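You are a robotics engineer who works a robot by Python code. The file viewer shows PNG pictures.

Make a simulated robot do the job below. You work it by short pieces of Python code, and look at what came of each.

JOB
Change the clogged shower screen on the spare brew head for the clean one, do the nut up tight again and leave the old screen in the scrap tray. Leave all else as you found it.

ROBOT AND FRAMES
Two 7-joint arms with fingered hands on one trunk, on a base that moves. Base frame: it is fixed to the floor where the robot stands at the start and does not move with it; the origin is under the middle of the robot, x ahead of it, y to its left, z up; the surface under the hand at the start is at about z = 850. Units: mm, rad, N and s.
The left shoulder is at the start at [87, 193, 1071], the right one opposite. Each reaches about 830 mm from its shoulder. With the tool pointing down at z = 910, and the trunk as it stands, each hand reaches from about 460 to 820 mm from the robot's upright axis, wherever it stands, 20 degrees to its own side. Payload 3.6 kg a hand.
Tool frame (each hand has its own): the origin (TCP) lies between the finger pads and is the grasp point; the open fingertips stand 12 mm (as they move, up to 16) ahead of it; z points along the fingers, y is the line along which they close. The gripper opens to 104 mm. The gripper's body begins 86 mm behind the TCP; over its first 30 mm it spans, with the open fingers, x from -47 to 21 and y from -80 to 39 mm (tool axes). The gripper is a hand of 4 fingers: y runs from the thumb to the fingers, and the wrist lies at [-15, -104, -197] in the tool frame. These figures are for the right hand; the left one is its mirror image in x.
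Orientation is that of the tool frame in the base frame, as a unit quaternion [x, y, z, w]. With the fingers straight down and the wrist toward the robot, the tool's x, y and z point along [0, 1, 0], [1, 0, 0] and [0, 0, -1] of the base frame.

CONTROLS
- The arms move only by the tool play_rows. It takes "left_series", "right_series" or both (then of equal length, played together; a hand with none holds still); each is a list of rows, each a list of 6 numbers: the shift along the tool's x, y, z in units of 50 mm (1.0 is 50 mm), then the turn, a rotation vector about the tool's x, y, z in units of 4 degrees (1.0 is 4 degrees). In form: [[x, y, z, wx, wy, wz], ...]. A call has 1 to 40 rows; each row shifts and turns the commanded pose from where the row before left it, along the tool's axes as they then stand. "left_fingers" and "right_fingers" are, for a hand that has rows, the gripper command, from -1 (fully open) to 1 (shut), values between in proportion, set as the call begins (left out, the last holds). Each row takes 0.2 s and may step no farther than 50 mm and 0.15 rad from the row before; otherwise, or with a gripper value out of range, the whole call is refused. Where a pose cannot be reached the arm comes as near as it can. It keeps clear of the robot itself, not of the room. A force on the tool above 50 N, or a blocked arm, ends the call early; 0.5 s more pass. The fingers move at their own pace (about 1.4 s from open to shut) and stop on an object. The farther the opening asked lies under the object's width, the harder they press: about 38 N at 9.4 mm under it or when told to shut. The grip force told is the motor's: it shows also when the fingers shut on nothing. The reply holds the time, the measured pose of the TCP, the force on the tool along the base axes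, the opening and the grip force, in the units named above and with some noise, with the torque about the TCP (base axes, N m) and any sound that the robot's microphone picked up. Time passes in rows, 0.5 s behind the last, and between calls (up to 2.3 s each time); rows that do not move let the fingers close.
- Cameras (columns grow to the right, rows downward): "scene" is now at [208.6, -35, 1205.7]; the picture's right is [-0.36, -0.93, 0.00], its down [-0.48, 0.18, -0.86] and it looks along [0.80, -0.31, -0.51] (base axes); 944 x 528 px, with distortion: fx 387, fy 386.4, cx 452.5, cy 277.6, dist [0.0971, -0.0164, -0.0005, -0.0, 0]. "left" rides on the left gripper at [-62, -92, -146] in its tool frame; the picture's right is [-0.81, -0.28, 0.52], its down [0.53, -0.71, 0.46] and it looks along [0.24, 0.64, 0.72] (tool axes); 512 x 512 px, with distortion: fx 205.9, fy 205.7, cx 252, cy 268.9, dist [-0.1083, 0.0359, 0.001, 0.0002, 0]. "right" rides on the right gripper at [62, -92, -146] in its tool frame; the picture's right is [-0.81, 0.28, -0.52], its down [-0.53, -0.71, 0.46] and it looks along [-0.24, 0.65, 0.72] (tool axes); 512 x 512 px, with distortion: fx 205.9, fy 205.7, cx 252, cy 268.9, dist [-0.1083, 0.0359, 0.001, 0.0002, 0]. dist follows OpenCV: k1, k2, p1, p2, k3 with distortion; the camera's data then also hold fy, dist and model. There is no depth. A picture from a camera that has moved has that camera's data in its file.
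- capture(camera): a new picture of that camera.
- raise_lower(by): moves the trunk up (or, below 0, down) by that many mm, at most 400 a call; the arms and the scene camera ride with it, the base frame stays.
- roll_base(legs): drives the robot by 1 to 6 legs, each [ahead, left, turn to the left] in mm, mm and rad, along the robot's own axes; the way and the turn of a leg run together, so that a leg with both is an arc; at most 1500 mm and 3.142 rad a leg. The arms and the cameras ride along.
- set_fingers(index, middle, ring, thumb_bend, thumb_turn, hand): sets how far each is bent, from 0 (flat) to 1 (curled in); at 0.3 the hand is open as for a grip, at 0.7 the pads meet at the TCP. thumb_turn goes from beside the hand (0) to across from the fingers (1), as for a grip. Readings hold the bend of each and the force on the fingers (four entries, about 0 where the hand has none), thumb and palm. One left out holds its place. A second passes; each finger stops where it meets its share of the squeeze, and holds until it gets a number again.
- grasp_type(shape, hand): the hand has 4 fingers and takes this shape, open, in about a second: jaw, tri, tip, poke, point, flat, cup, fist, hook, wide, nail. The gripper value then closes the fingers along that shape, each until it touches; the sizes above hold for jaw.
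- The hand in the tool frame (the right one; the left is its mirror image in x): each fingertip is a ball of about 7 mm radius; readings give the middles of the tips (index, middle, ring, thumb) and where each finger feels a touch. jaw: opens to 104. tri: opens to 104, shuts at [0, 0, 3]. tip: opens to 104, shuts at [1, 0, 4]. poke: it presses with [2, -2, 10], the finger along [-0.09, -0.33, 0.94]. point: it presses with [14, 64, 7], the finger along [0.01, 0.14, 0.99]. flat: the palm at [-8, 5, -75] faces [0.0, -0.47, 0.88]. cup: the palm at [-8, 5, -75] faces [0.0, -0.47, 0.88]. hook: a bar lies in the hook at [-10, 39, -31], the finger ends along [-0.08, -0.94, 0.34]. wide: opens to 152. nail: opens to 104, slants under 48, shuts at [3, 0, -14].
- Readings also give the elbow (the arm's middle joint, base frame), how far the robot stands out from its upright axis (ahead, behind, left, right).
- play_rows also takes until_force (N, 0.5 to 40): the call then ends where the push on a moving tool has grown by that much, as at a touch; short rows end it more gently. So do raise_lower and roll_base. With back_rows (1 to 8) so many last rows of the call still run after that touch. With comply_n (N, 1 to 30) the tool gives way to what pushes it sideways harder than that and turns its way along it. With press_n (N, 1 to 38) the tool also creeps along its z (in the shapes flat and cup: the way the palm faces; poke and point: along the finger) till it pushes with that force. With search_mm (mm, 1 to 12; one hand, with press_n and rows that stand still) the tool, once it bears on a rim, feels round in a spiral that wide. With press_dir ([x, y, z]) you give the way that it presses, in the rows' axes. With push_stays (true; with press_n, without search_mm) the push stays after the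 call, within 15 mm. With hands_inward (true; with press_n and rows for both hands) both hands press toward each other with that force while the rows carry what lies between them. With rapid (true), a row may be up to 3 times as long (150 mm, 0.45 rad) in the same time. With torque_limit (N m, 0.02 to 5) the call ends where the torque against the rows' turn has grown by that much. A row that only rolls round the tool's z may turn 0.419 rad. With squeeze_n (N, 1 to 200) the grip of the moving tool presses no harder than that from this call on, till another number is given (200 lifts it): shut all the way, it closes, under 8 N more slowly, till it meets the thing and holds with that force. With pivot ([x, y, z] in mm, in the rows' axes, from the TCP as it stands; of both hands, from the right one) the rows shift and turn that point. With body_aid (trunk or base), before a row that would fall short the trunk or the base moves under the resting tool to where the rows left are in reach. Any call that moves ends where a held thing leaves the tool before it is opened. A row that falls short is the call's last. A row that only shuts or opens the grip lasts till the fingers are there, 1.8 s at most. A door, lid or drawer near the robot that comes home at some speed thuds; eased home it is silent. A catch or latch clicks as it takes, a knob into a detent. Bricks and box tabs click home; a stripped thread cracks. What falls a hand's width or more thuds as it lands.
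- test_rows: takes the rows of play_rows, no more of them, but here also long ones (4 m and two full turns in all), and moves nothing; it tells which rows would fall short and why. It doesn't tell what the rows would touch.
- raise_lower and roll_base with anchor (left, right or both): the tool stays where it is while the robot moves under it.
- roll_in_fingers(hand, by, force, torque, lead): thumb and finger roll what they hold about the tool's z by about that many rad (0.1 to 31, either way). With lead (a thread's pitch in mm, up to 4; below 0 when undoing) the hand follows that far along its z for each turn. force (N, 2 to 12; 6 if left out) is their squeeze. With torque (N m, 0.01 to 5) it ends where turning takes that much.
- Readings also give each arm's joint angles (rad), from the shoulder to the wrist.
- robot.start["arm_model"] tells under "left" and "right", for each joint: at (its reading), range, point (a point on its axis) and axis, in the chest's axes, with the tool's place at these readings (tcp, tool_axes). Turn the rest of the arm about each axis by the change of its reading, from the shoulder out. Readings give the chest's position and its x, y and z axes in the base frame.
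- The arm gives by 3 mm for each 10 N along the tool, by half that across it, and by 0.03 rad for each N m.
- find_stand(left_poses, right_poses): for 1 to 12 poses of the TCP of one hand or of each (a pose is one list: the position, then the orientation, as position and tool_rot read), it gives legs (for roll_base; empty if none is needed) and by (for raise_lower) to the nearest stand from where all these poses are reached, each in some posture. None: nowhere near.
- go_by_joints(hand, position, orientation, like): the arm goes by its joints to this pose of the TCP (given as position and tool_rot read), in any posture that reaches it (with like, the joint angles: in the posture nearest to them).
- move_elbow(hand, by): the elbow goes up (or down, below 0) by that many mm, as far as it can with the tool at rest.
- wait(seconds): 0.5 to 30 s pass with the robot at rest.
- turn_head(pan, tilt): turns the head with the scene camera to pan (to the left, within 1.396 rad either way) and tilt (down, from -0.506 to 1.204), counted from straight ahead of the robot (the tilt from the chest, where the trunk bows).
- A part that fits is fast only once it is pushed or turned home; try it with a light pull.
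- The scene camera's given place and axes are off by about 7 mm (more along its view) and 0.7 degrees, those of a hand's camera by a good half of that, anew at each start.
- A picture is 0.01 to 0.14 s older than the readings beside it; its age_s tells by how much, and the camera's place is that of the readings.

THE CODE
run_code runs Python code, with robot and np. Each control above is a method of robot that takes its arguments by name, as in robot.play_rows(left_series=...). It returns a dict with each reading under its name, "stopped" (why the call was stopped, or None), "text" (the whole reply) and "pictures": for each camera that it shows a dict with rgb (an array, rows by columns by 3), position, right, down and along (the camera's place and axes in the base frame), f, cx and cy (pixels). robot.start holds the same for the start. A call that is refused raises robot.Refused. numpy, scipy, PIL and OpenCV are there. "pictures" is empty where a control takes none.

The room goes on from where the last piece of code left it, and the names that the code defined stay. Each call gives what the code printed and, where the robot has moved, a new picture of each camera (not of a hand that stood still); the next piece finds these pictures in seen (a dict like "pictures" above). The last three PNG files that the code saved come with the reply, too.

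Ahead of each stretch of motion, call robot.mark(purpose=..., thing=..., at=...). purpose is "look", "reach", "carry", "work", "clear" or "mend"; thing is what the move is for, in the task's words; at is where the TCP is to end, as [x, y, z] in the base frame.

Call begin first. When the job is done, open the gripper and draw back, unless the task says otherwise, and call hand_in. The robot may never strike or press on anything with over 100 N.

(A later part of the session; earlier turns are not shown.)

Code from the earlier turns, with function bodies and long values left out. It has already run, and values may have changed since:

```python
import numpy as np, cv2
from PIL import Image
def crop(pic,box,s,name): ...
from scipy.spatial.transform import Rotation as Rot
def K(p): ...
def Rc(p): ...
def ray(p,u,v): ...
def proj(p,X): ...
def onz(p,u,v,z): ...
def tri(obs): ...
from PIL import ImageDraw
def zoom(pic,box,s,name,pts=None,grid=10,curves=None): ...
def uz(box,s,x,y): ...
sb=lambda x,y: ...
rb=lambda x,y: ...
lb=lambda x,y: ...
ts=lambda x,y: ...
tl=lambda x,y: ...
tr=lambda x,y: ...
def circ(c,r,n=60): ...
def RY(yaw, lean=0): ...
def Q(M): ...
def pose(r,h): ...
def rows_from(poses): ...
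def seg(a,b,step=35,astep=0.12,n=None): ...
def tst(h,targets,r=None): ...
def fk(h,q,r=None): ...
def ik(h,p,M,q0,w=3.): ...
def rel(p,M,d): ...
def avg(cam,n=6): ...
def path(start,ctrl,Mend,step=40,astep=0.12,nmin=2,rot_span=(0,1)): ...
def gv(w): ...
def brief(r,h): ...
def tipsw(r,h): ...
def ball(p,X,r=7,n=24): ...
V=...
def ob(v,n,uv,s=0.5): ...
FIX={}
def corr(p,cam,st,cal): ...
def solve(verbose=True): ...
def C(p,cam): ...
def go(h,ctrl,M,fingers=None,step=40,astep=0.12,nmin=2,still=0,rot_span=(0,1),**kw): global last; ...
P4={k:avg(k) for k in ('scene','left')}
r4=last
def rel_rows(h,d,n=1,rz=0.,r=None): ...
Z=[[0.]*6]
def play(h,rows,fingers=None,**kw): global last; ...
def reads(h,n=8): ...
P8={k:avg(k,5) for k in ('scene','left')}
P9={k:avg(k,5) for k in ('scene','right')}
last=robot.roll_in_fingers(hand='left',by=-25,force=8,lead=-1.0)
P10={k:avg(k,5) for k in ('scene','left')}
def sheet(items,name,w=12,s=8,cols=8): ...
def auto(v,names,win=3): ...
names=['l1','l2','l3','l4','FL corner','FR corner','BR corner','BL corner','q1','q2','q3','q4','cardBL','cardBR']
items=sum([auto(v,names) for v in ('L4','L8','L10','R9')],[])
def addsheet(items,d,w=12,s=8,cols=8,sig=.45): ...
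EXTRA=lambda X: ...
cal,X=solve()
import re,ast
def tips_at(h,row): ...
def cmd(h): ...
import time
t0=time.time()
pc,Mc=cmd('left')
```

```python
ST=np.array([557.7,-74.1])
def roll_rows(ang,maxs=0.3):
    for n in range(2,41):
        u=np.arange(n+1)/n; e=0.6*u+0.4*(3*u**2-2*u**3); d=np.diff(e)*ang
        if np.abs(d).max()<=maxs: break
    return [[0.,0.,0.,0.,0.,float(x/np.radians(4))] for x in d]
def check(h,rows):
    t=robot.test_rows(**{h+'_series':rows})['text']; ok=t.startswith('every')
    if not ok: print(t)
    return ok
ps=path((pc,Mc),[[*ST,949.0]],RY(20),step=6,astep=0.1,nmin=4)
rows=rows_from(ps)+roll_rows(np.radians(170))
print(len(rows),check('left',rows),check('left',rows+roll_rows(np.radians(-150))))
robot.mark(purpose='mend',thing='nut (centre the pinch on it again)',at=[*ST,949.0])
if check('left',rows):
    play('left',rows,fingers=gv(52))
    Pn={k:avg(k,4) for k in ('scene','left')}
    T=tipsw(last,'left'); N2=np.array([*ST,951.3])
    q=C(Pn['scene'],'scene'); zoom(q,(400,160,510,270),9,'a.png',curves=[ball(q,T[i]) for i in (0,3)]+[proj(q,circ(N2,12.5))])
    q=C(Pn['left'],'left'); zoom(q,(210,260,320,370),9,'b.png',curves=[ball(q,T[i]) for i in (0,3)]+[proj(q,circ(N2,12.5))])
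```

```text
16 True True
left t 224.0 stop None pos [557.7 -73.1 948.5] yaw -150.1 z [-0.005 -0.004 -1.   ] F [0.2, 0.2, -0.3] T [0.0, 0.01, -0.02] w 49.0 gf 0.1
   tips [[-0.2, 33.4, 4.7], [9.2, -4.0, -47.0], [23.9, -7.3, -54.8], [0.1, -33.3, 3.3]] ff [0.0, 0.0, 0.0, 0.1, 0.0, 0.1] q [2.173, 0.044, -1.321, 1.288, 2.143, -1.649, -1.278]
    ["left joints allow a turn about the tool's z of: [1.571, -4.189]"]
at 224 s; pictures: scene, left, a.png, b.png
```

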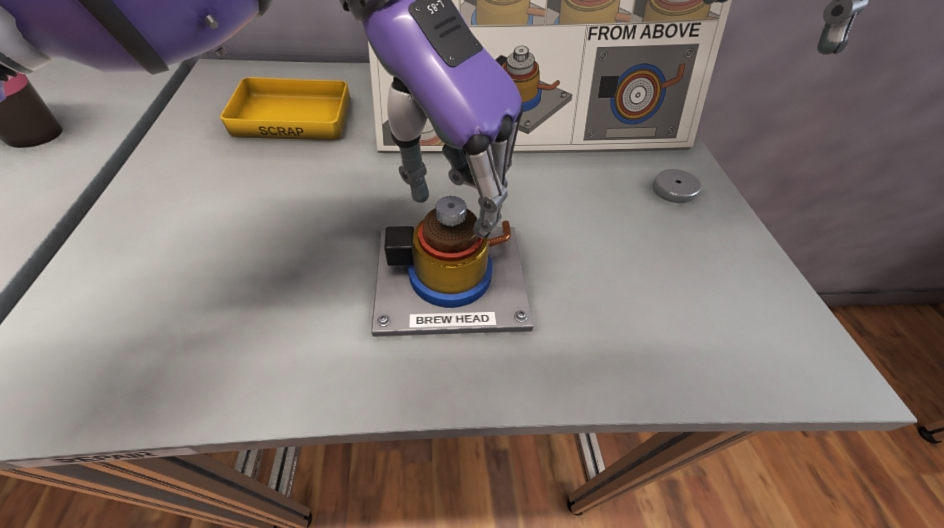

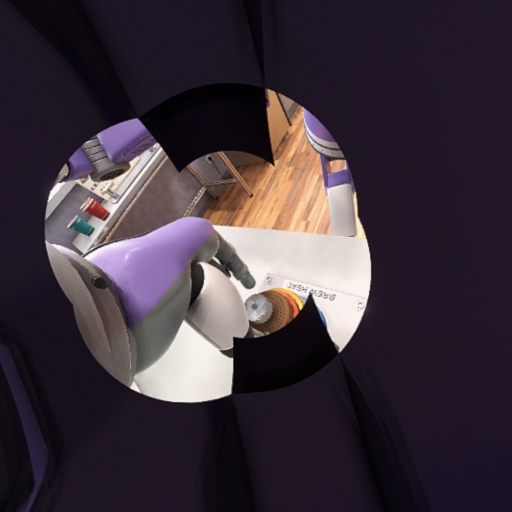

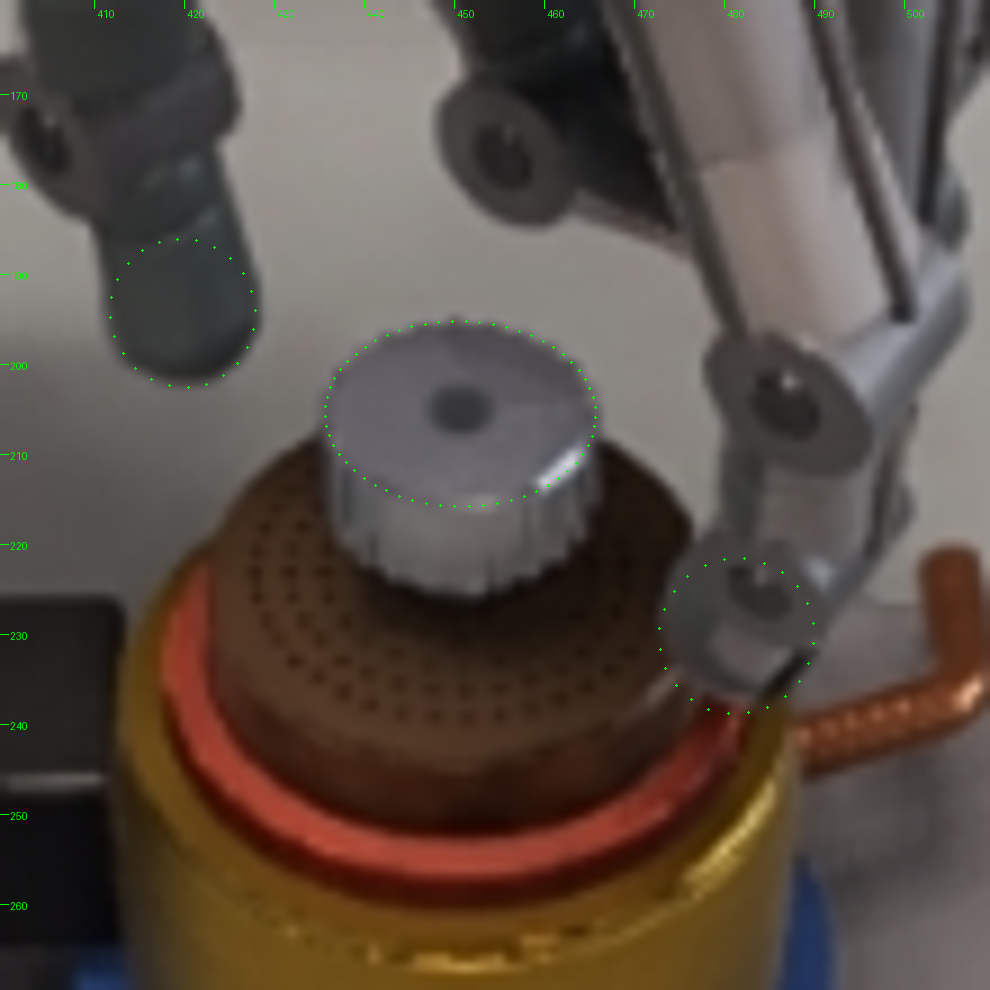

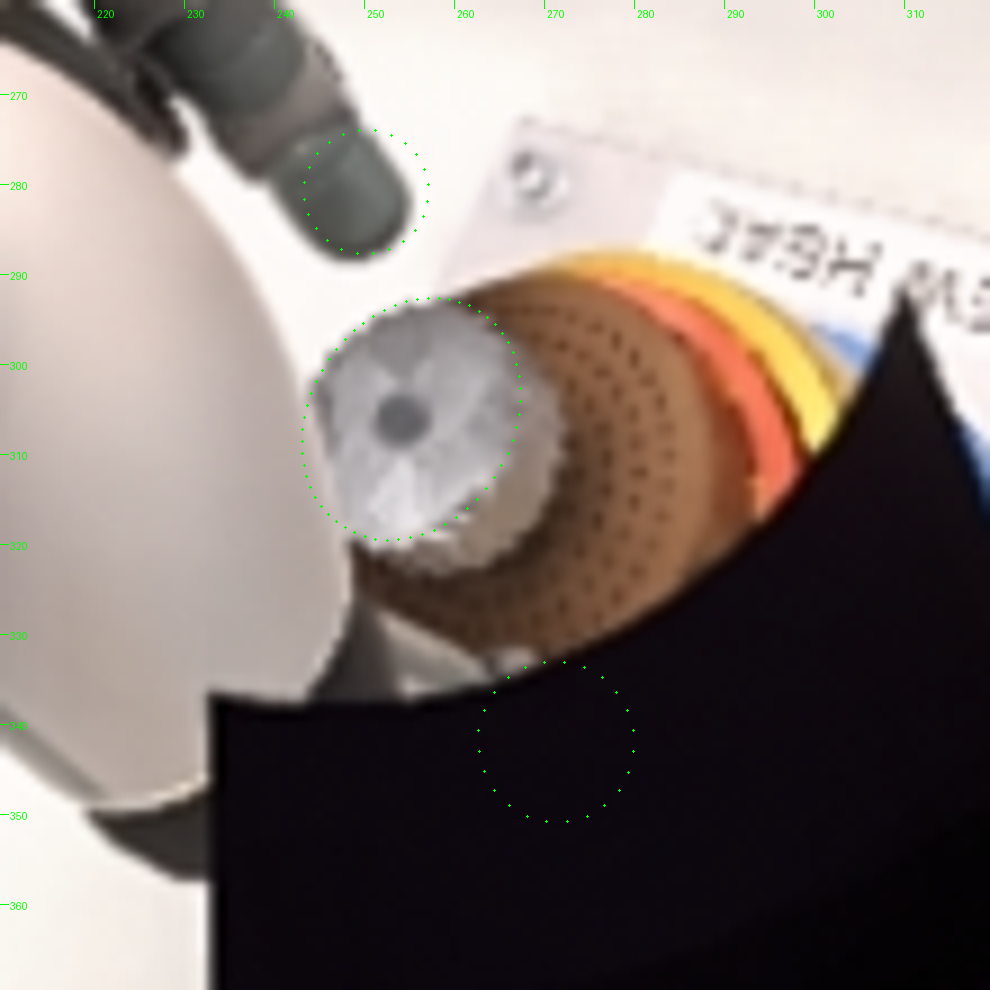

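```python
robot.mark(purpose='work',thing='nut',at=[*ST,950])
play('left',Z,fingers=1,squeeze_n=12); print(last.get('left_touch'))
play('left',roll_rows(np.radians(-150),0.25),press_n=2,press_dir=[0,0,-1]); print(last.get('left_touch'))
Pn=avg('scene',4); q=C(Pn,'scene'); zoom(q,(400,140,510,270),8,'a.png',curves=[proj(q,circ(N2,12.5))])
```

```text
left t 225.9 stop None pos [557.7 -72.9 948.2] yaw -149.8 z [-0.001 -0.002 -1.   ] F [0.3, -0.9, -1.0] T [0.0, 0.01, 0.01] w 20.8 gf 12.1
   tips [[0.8, 17.9, 3.5], [7.6, -3.8, -53.5], [25.0, -6.8, -60.4], [0.4, -16.7, 3.6]] ff [10.4, 0.0, 0.0, 0.1, 10.3, 0.0] q [2.175, 0.045, -1.323, 1.29, 2.142, -1.646, -1.274]
    ["left joints allow a turn about the tool's z of: [1.571, -4.189]"]
[[-0.7, 13.7, 4.5], None, None, [0.9, -11.8, 2.5]]
left t 228.9 stop None pos [556.2 -74.9 957.3] yaw 0.0 z [ 0.001 -0.001 -1.   ] F [-0.4, 0.8, 0.4] T [0.0, -0.03, 0.0] w 20.8 gf 12.1
   tips [[0.0, 16.4, 3.4], [8.0, -2.8, -58.2], [24.8, -4.6, -66.3], [0.3, -16.2, 2.2]] ff [11.0, 0.0, 0.0, 0.0, 11.0, 0.0] q [2.489, 0.051, -1.545, 1.962, 1.271, -1.698, 1.89]
    ["left joints allow a turn about the tool's z of: [4.189, -1.571]"]
[[-2.0, 13.2, 3.9], None, None, [0.4, -10.7, 4.2]]
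at 229 s; pictures: scene, left, a.png
```

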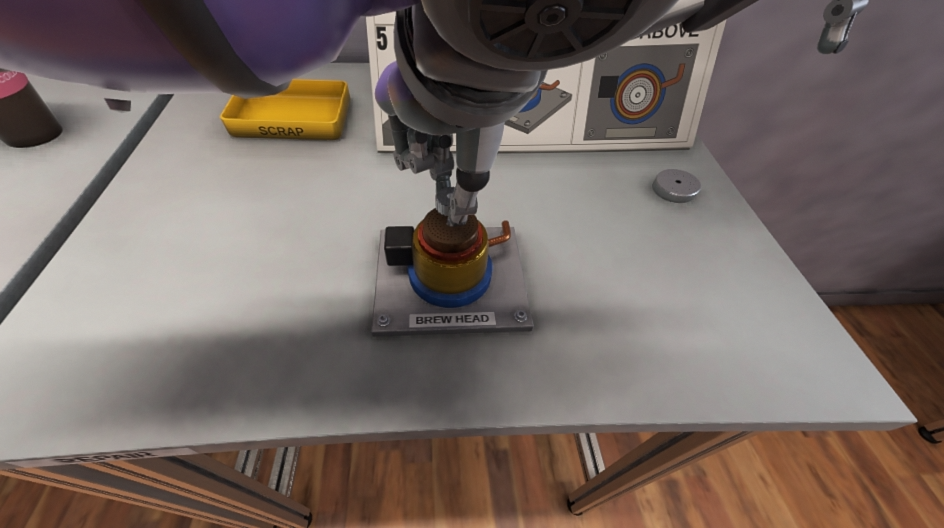

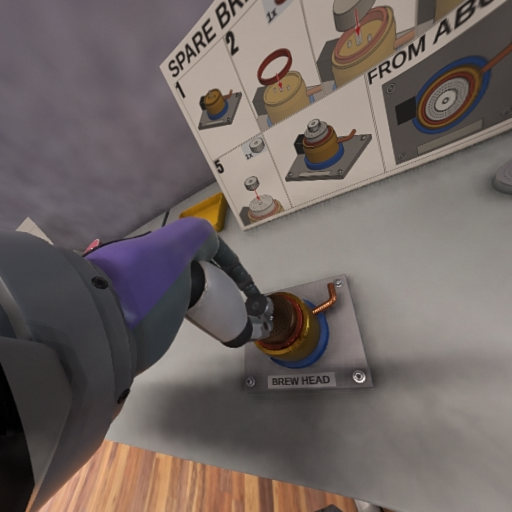

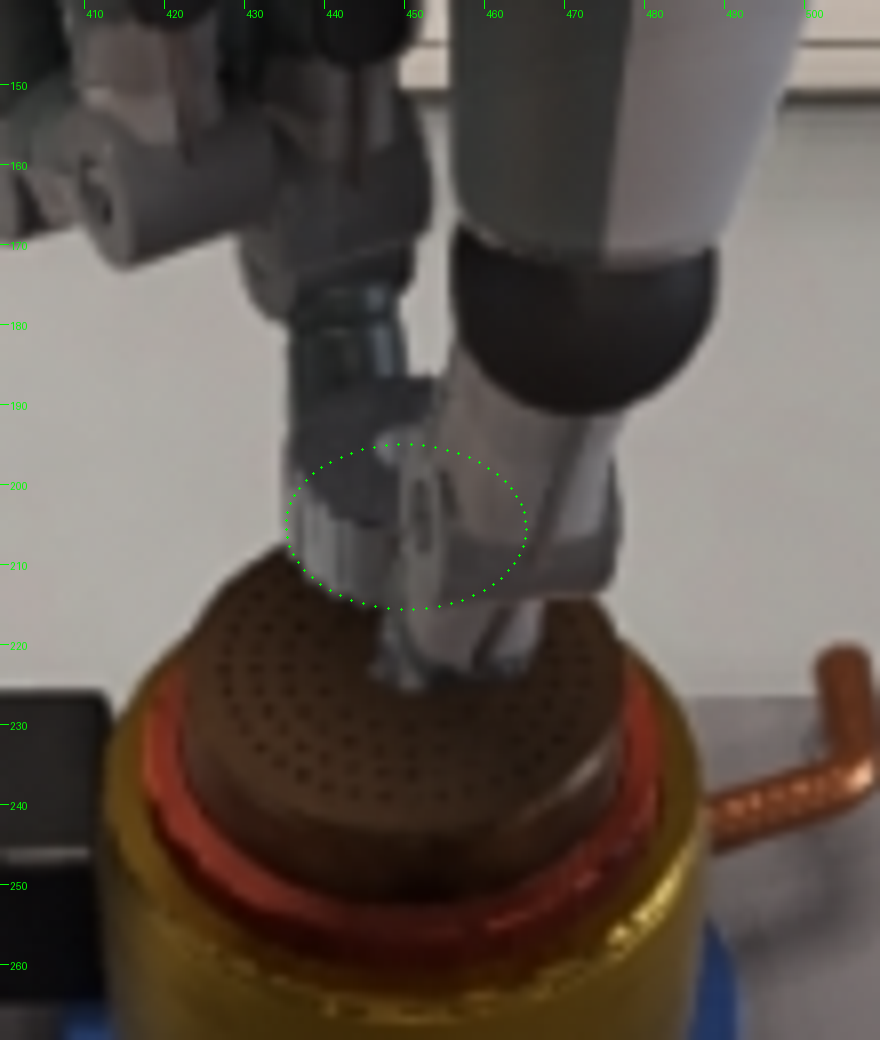

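```python
Lref=avg('left',5); rref=last
CMD={}
def go(h,ctrl,M,fingers=None,step=40,astep=0.12,nmin=2,still=0,rot_span=(0,1),pre=None,**kw):
    """rows from the commanded pose"""
    global last
    st=cmd(h); ps=[st]
    if pre is not None:
        for p_,n_ in pre: ps+=seg(ps[-1],(np.array(p_,float),ps[-1][1]),n=n_)
    ps+=path(ps[-1],ctrl,M,step,astep,nmin,rot_span)[1:]
    rows=rows_from(ps)+[[0.]*6]*still
    if not check(h,rows): print('NOT MOVED'); return None
    print(len(rows),'rows from',st[0].round(1)); return play(h,rows,fingers,**kw)
robot.mark(purpose='carry',thing='nut (held aside)',at=[555,165,1005])
p0=pose(last,'left')[0]
go('left',[p0+[0,0,70],[555,60,1010],[555,165,1005]],RY(-50),step=30,pre=[(p0+[0,0,8],1),(p0+[0,0,20],1)])
print(last.get('left_touch'))
P11={k:avg(k,6) for k in ('scene','left')}; r11=last
q=C(P11['scene'],'scene'); zoom(q,(405,190,505,290),10,'a.png')
a=zoom(Lref,(225,270,295,345),10,'b.png');b=zoom(P11['left'],(225,270,295,345),10,'b.png')
Image.fromarray(np.hstack([np.array(x) for x in (a,b)])).save('b.png')
```

```text
13 rows from [558.3 -74.  956.5]
left t 231.9 stop None pos [ 552.7  165.5 1006.1] yaw -50.0 z [ 0.002  0.001 -1.   ] F [0.3, -0.2, -0.6] T [0.01, 0.0, -0.03] w 20.6 gf 12.4
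   tips [[0.0, 16.4, 3.4], [8.0, -2.8, -58.2], [24.8, -4.6, -66.3], [0.3, -16.2, 2.2]] ff [11.0, 0.0, 0.0, 0.1, 11.1, 0.0] q [2.327, 1.11, -1.234, 2.283, 1.719, -1.274, 0.372]
    ["left joints allow a turn about the tool's z of: [3.316, -2.618]"]
[[-1.3, 12.3, 4.5], None, None, [1.1, -10.3, 2.8]]
at 232 s; pictures: scene, left, a.png, b.png
```

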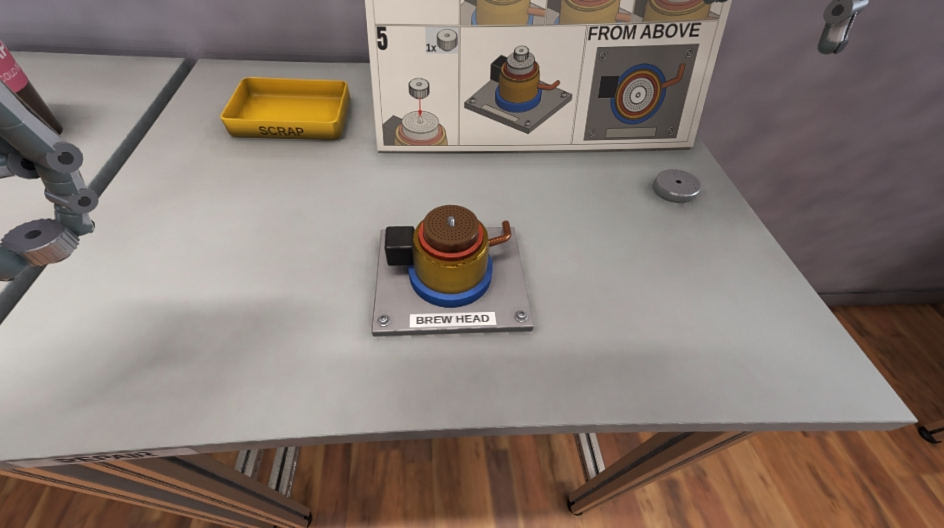

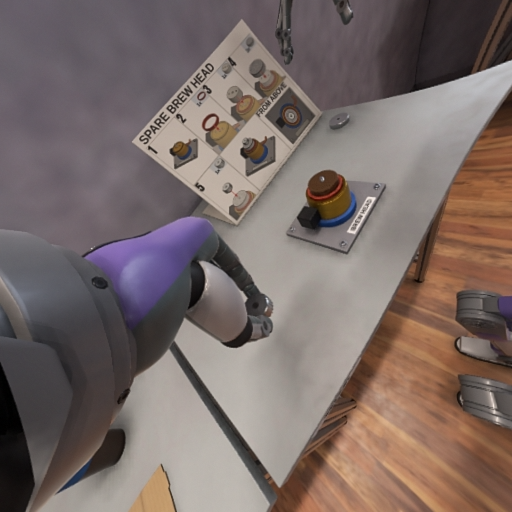

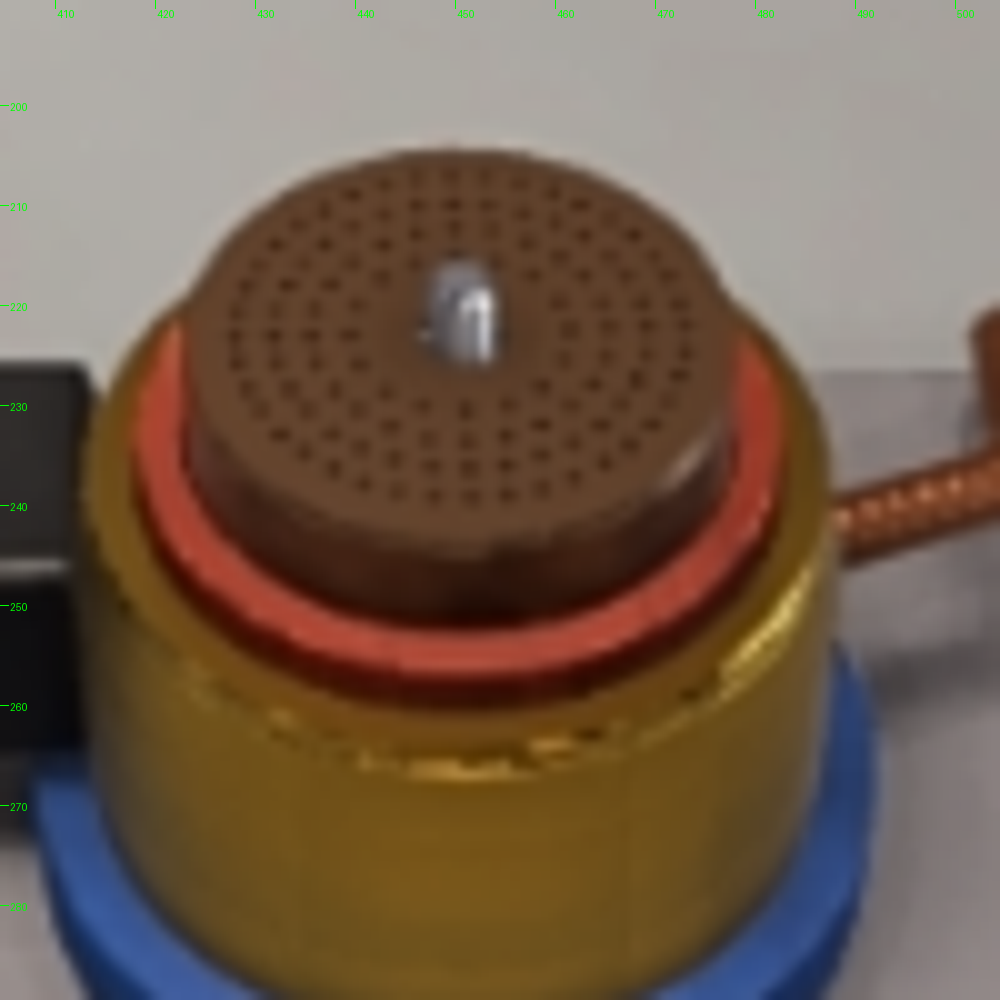

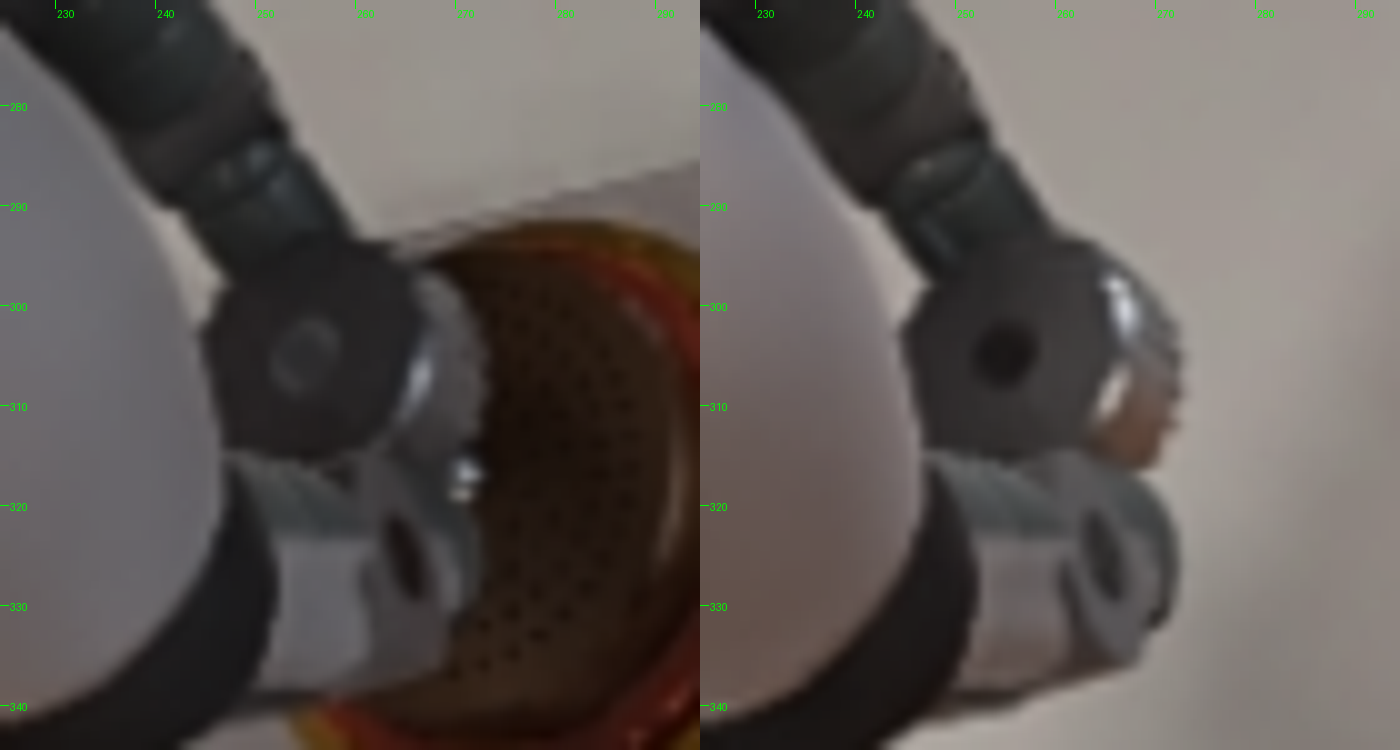

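```python
robot.mark(purpose='reach',thing='clogged shower screen',at=[*ST,930])
last=robot.grasp_type(shape='tri',hand='right'); brief(last,'right')
YR=32
r=go('right',[[575,-200,1010],[*ST,1000],[*ST,958]],RY(YR),fingers=gv(68),rot_span=(0.1,1))
if r:
    P12={k:avg(k,5) for k in ('scene','right','left')}; r12=last
    T=tipsw(last,'right'); SC=np.array([*ST,929.7])
    q=C(P12['scene'],'scene'); zoom(q,(385,140,525,280),7,'a.png',curves=[ball(q,T[i],6.5) for i in (0,1,3)]+[proj(q,circ(SC,23.7))])
    q=C(P12['right'],'right'); zoom(q,(170,250,300,380),8,'b.png',curves=[ball(q,T[i],6.5) for i in (0,1,3)]+[proj(q,circ(SC,23.7))])
```

```text
right t 232.8 stop None pos [ 600.4 -383.9 1027.3] yaw -0.2 z [ 0.  0. -1.] F [-0.4, -0.3, 0.2] T [0.01, 0.01, 0.02] w 102.1 gf 0.1
   tips [[8.2, 58.1, 3.0], [-9.3, 59.1, 4.1], [-25.2, -7.5, -51.8], [0.6, -59.6, 2.8]] ff [0.0, 0.1, 0.1, 0.0, 0.0, 0.1] q [1.562, 1.566, -0.44, 1.885, -1.614, 1.456, -2.824]
11 rows from [ 599.  -385.1 1028.6]
right t 235.4 stop None pos [557.7 -73.4 956.4] yaw 31.7 z [ 0.002 -0.005 -1.   ] F [0.2, 0.0, -0.1] T [-0.02, 0.0, 0.02] w 67.8 gf 0.0
   tips [[9.7, 40.6, 4.4], [-8.9, 41.0, 3.8], [-25.7, -7.0, -54.9], [-0.4, -42.3, 2.5]] ff [0.0, 0.0, 0.0, 0.0, 0.1, 0.0] q [1.71, 0.878, -0.682, 2.423, -1.864, 1.688, -2.402]
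    ["right joints allow a turn about the tool's z of: [5.585, -0.349]"]
at 235 s; pictures: scene, right, a.png, b.png
```

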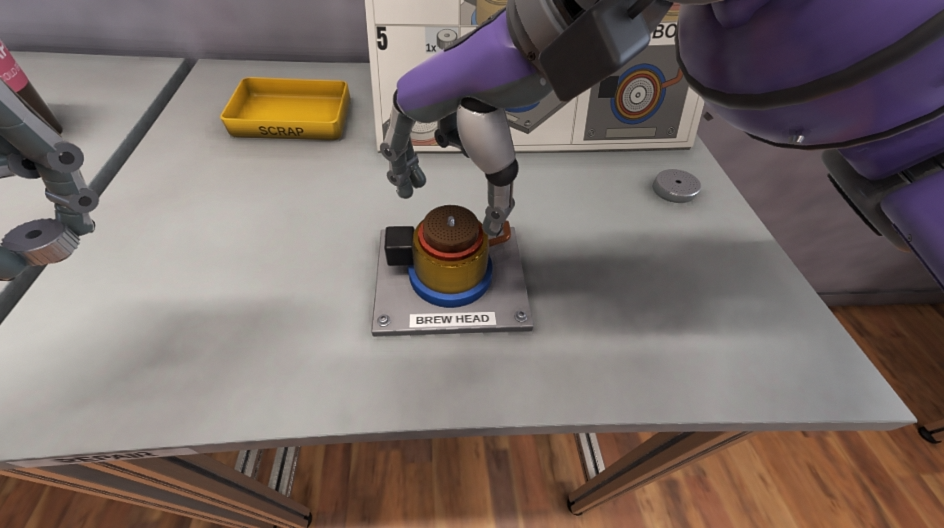

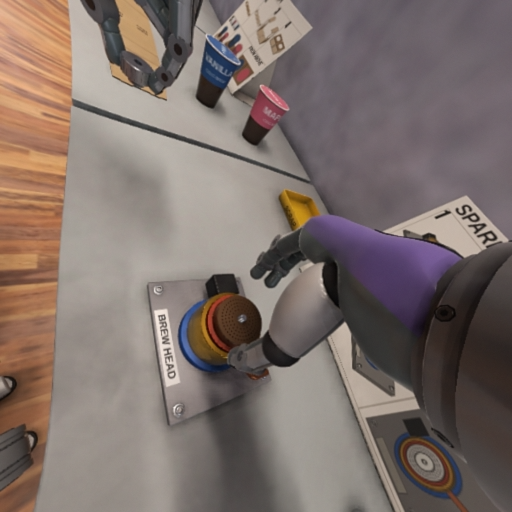

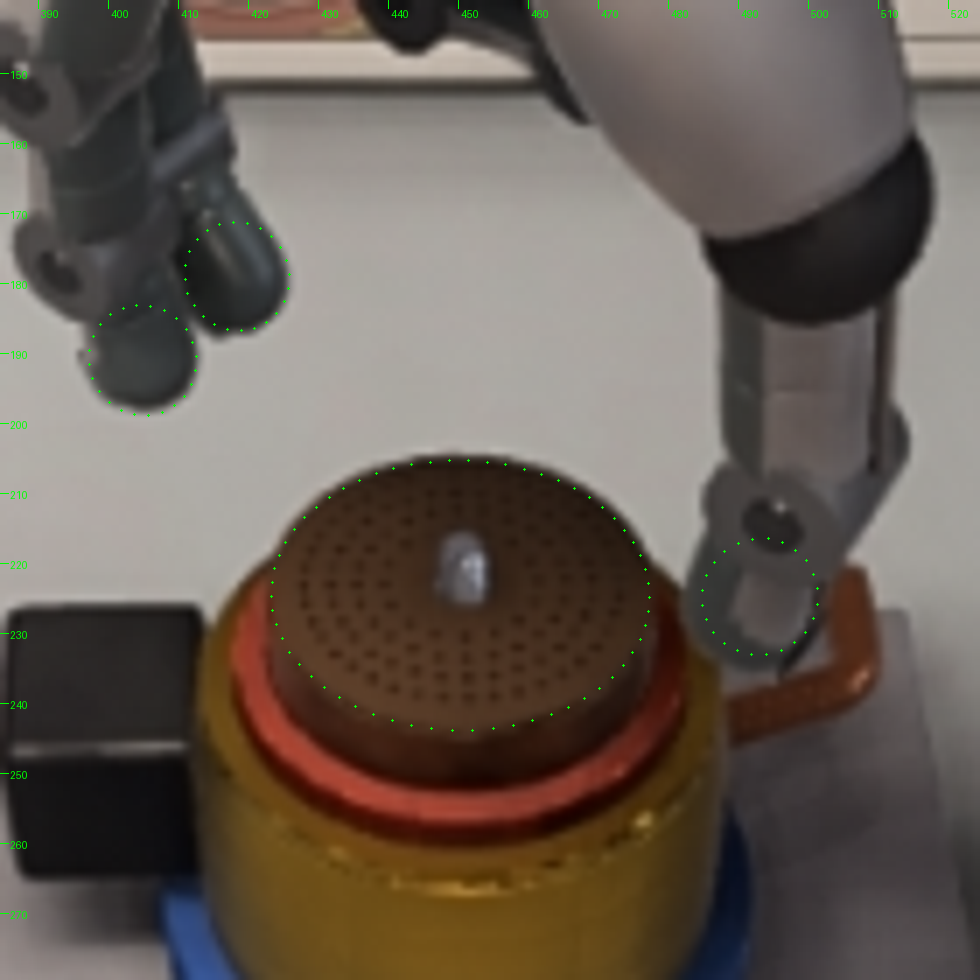

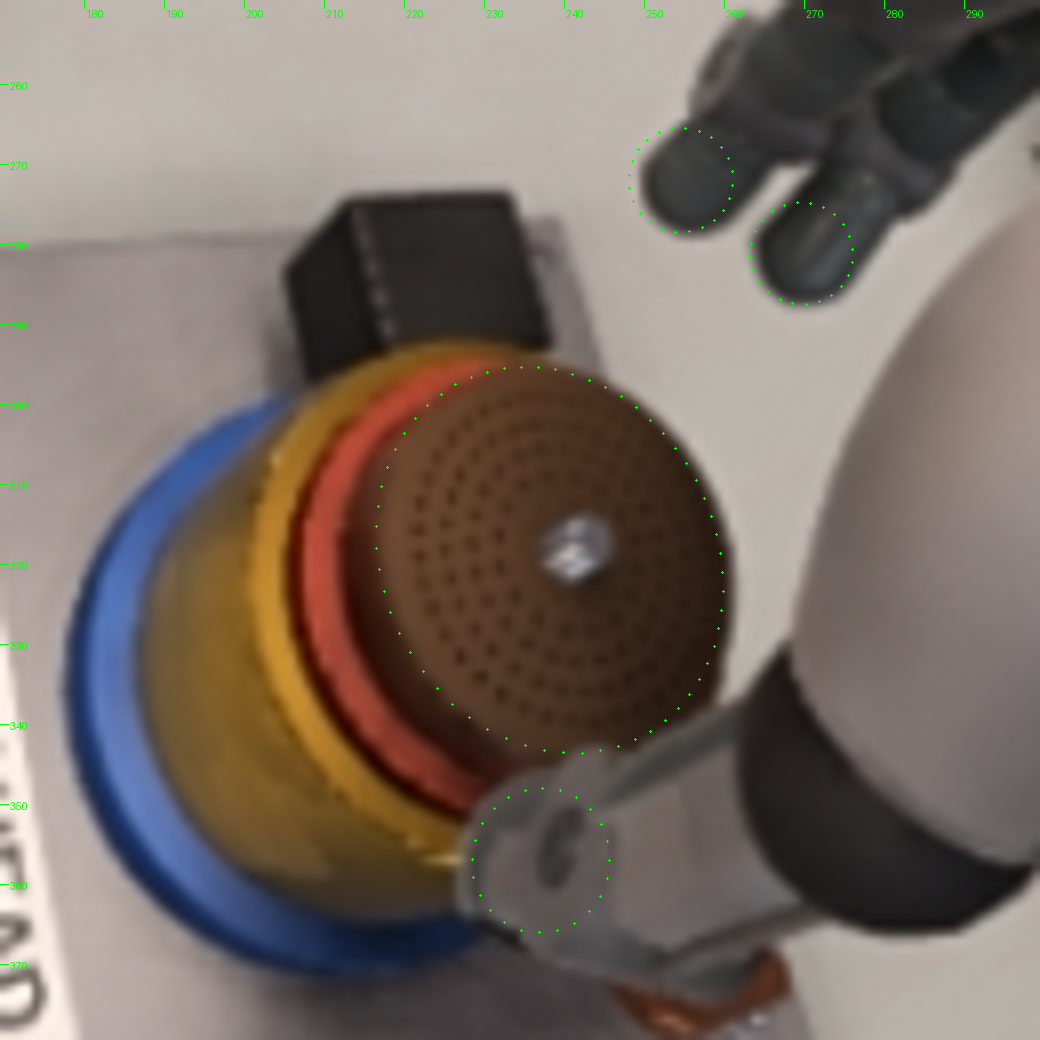

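```python
go('right',[[557.9,-74.6,931.8]],RY(YR),fingers=gv(60),step=10,until_force=6)
P13={k:avg(k,5) for k in ('scene','right')}; r13=last
T=tipsw(last,'right'); print(T.round(1))
q=C(P13['scene'],'scene'); zoom(q,(395,170,515,280),8,'a.png',curves=[ball(q,T[i],6.5) for i in (0,1,3)]+[proj(q,circ(SC,23.7))])
q=C(P13['right'],'right'); zoom(q,(190,250,300,370),8,'b.png',curves=[ball(q,T[i],6.5) for i in (0,1,3)]+[proj(q,circ(SC,23.7))])
```

```text
4 rows from [558.2 -73.8 957.6]
right t 236.9 stop None pos [557.9 -74.3 932.8] yaw 31.7 z [ 0.002 -0.005 -1.   ] F [-1.0, -1.0, -0.8] T [-0.02, 0.0, 0.02] w 59.7 gf 0.0
   tips [[9.2, 36.6, 3.6], [-9.2, 36.9, 4.3], [-25.7, -7.0, -54.9], [0.5, -37.4, 3.1]] ff [0.0, 0.0, 0.1, 0.0, 0.0, 0.0] q [1.63, 0.909, -0.703, 2.447, -1.936, 1.63, -2.416]
    ["right joints allow a turn about the tool's z of: [5.585, -0.349]"]
[[584.2 -47.3 929.1]
 [594.1 -62.8 928.5]
 [565.4 -99.5 987.8]
 [525.8 -93.5 929.8]]
at 237 s; pictures: scene, right, a.png, b.png
```

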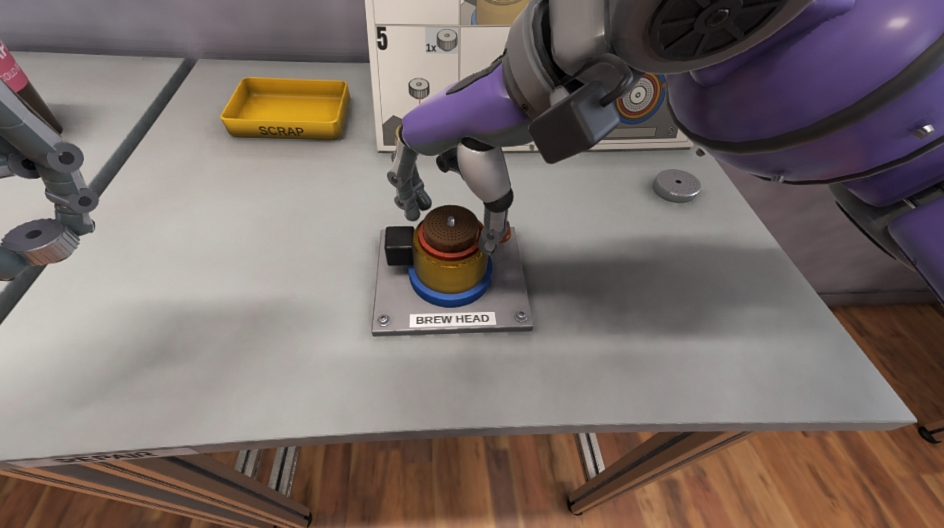

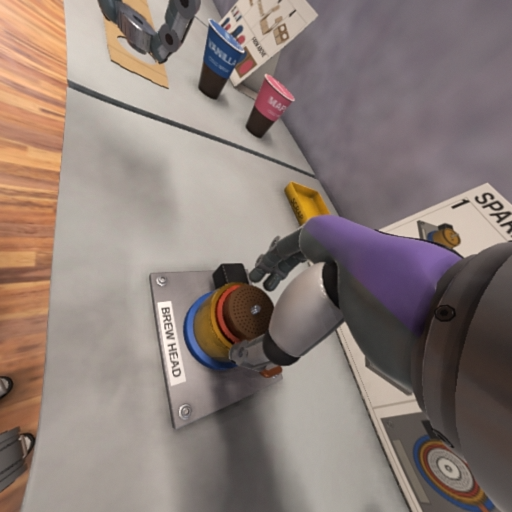

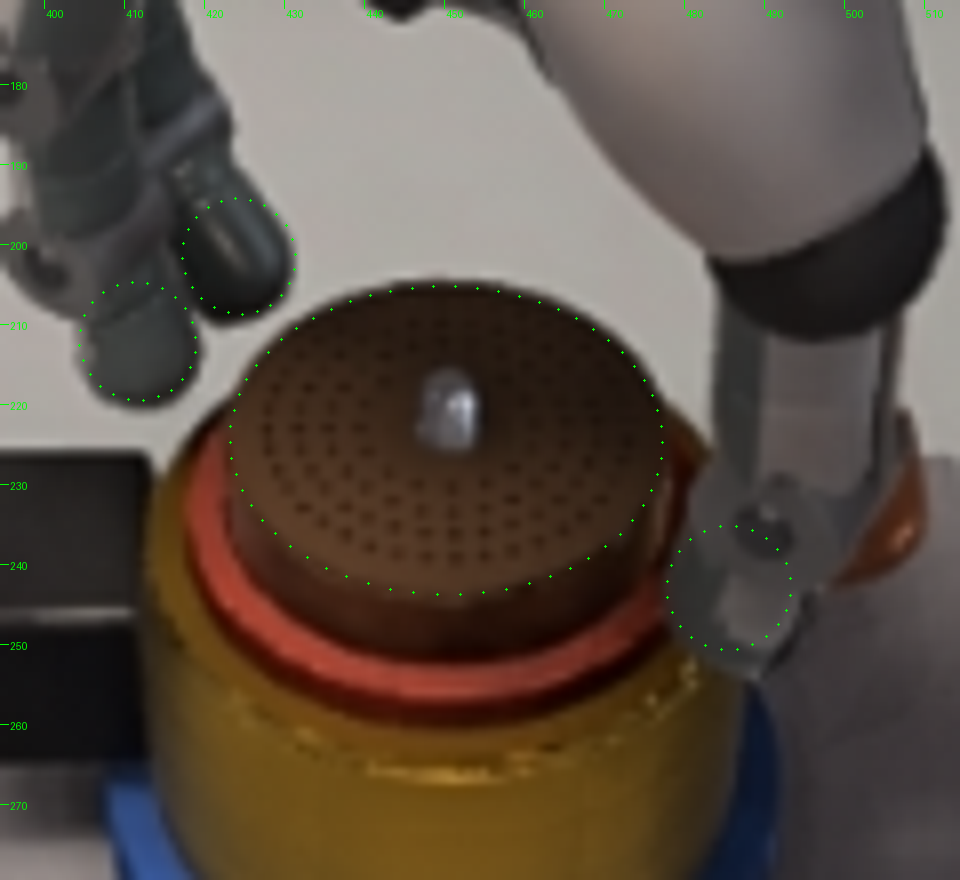

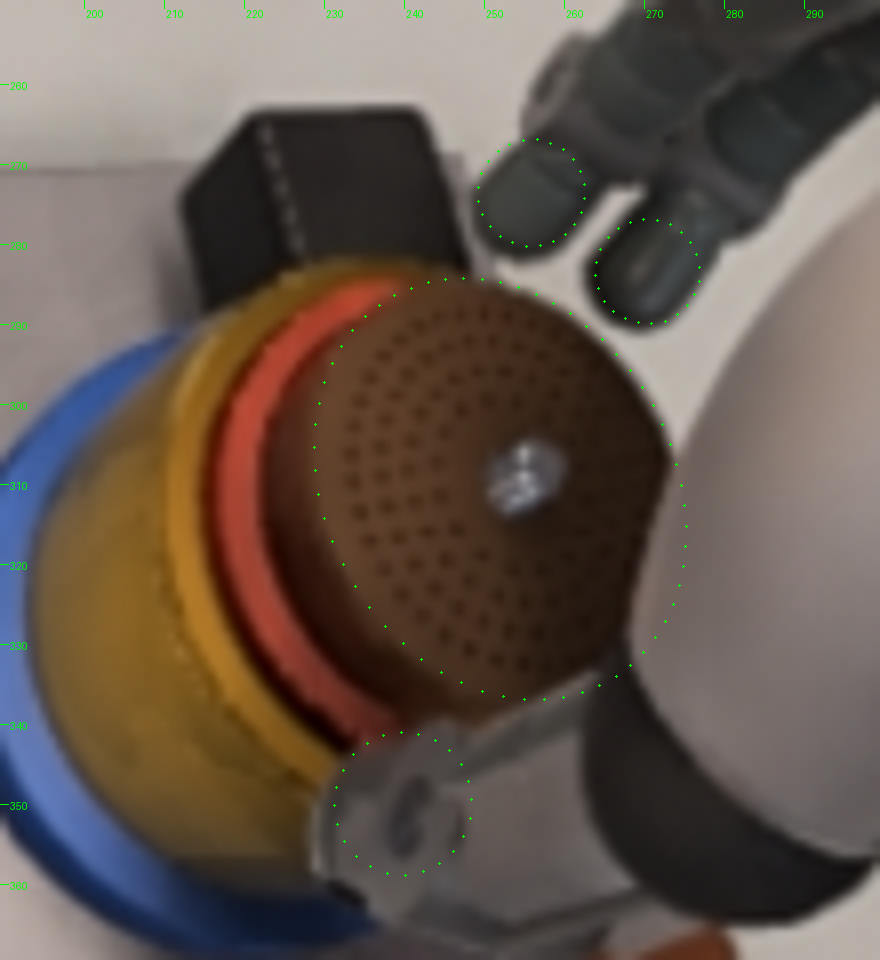

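```python
play('right',rel_rows('right',[0,0,-2.5],1))
play('right',Z,fingers=1,squeeze_n=12); print(last.get('right_touch'))
P14={k:avg(k,5) for k in ('scene','right')}; r14=last
T=tipsw(last,'right'); print(T.round(1))
q=C(P14['scene'],'scene'); zoom(q,(395,170,515,280),8,'a.png',curves=[ball(q,T[i],6.5) for i in (0,1,3)]+[proj(q,circ(SC,23.7))])
q=C(P14['right'],'right'); zoom(q,(190,250,300,370),8,'b.png',curves=[ball(q,T[i],6.5) for i in (0,1,3)]+[proj(q,circ(SC,23.7))])
```

```text
right t 237.3 stop None pos [558.1 -75.3 929.9] yaw 31.7 z [ 0.002 -0.005 -1.   ] F [0.0, -0.3, -1.2] T [0.01, -0.01, -0.01] w 59.7 gf 0.0
   tips [[9.2, 36.6, 3.6], [-9.2, 36.9, 4.3], [-25.7, -7.0, -54.9], [0.5, -37.4, 3.1]] ff [0.0, 0.0, 0.0, 0.0, 0.0, 0.0] q [1.625, 0.911, -0.707, 2.449, -1.943, 1.627, -2.417]
    ["right joints allow a turn about the tool's z of: [5.585, -0.349]"]
right t 238.4 stop None pos [557.7 -74.8 929.9] yaw 31.7 z [ 0.004 -0.005 -1.   ] F [0.6, 0.0, 1.2] T [-0.02, 0.03, -0.01] w 43.9 gf 8.1
   tips [[8.4, 28.6, 3.9], [-9.3, 27.7, 4.0], [-24.9, -7.7, -55.4], [0.3, -30.8, 2.3]] ff [2.5, 2.5, 0.0, 0.0, 3.9, 0.0] q [1.627, 0.911, -0.705, 2.449, -1.941, 1.627, -2.416]
    ["right joints allow a turn about the tool's z of: [5.585, -0.349]"]
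[[8.3, 23.4, 4.8], [-5.9, 24.8, 9.3], None, [0.0, -26.0, 4.7]]
[[577.6 -52.6 926. ]
 [586.2 -68.2 926. ]
 [564.  -99.8 985.4]
 [531.3 -90.7 927.6]]
at 238 s; pictures: scene, right, a.png, b.png
```

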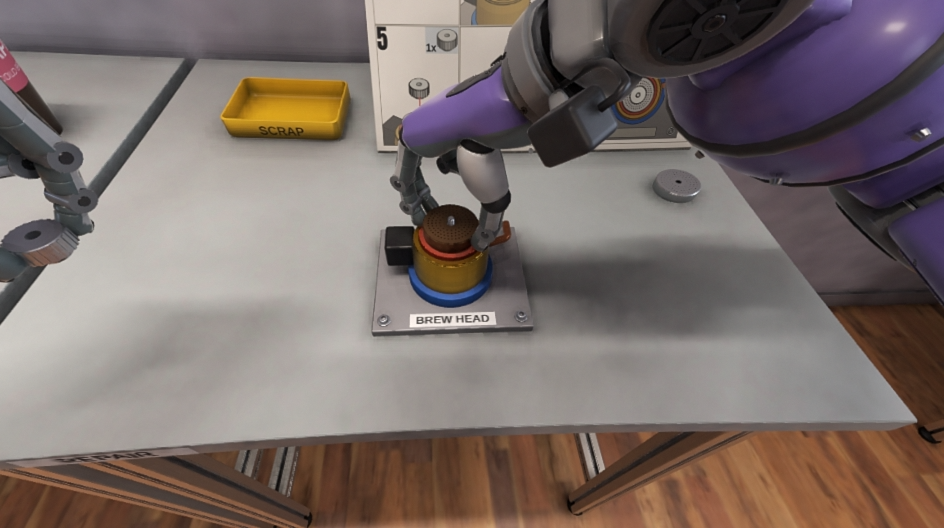

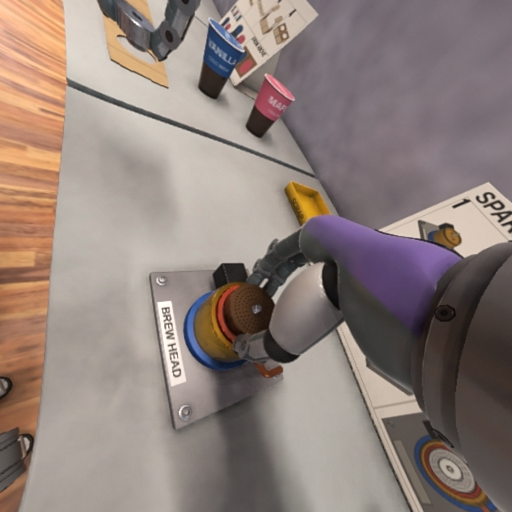

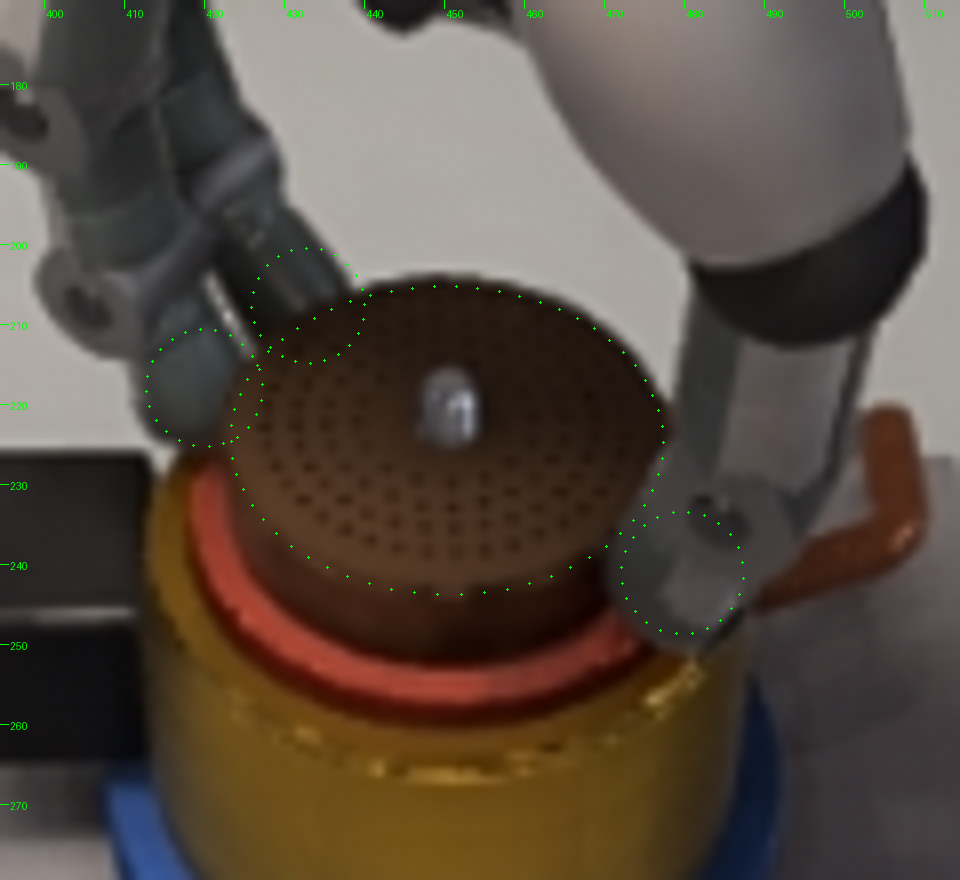

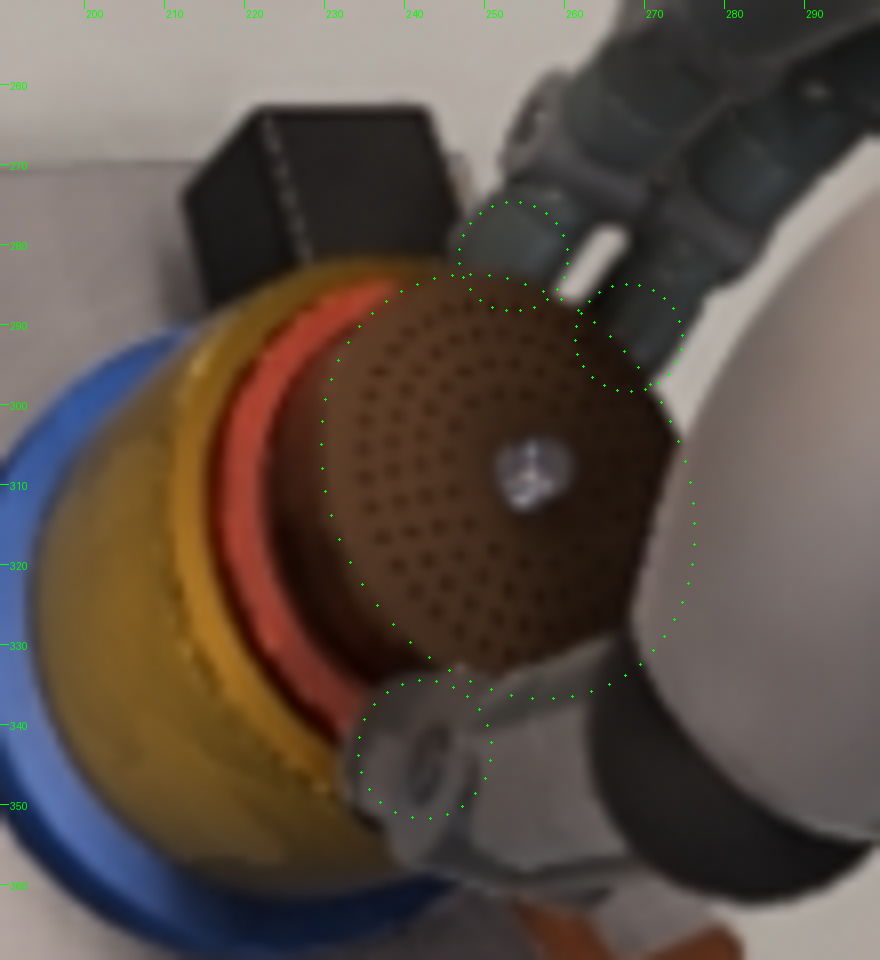

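```python
robot.mark(purpose='carry',thing='clogged shower screen',at=[905,32,864])
rows=[]
for d in (2,3,4,5,6,7,7): rows+=rel_rows('right',[0,0,d],1)
play('right',rows,until_force=10); print(last.get('right_touch'))
P15={k:avg(k,5) for k in ('scene','right','left')}; r15=last
q=C(P15['scene'],'scene'); zoom(q,(395,150,515,280),8,'a.png')
q=C(P15['right'],'right'); zoom(q,(180,260,300,380),8,'b.png')
zoom(P15['left'],(285,135,365,235),10,'c.png')
```

```text
right t 240.4 stop None pos [557.7 -74.9 964.9] yaw 31.7 z [ 0.004 -0.005 -1.   ] F [-0.1, 0.0, -0.3] T [-0.01, 0.0, 0.01] w 40.7 gf 12.1
   tips [[8.8, 26.8, 4.2], [-8.7, 27.1, 3.2], [-25.0, -3.7, -64.5], [-0.2, -29.8, 3.2]] ff [6.2, 5.3, 0.0, 0.1, 11.4, 0.0] q [1.726, 0.88, -0.67, 2.417, -1.843, 1.696, -2.4]
    ["right joints allow a turn about the tool's z of: [5.585, -0.349]"]
[[8.5, 22.4, 4.2], [-5.0, 25.9, 9.8], None, [-0.6, -24.8, 3.6]]
at 240 s; pictures: scene, right, a.png, b.png, c.png
```

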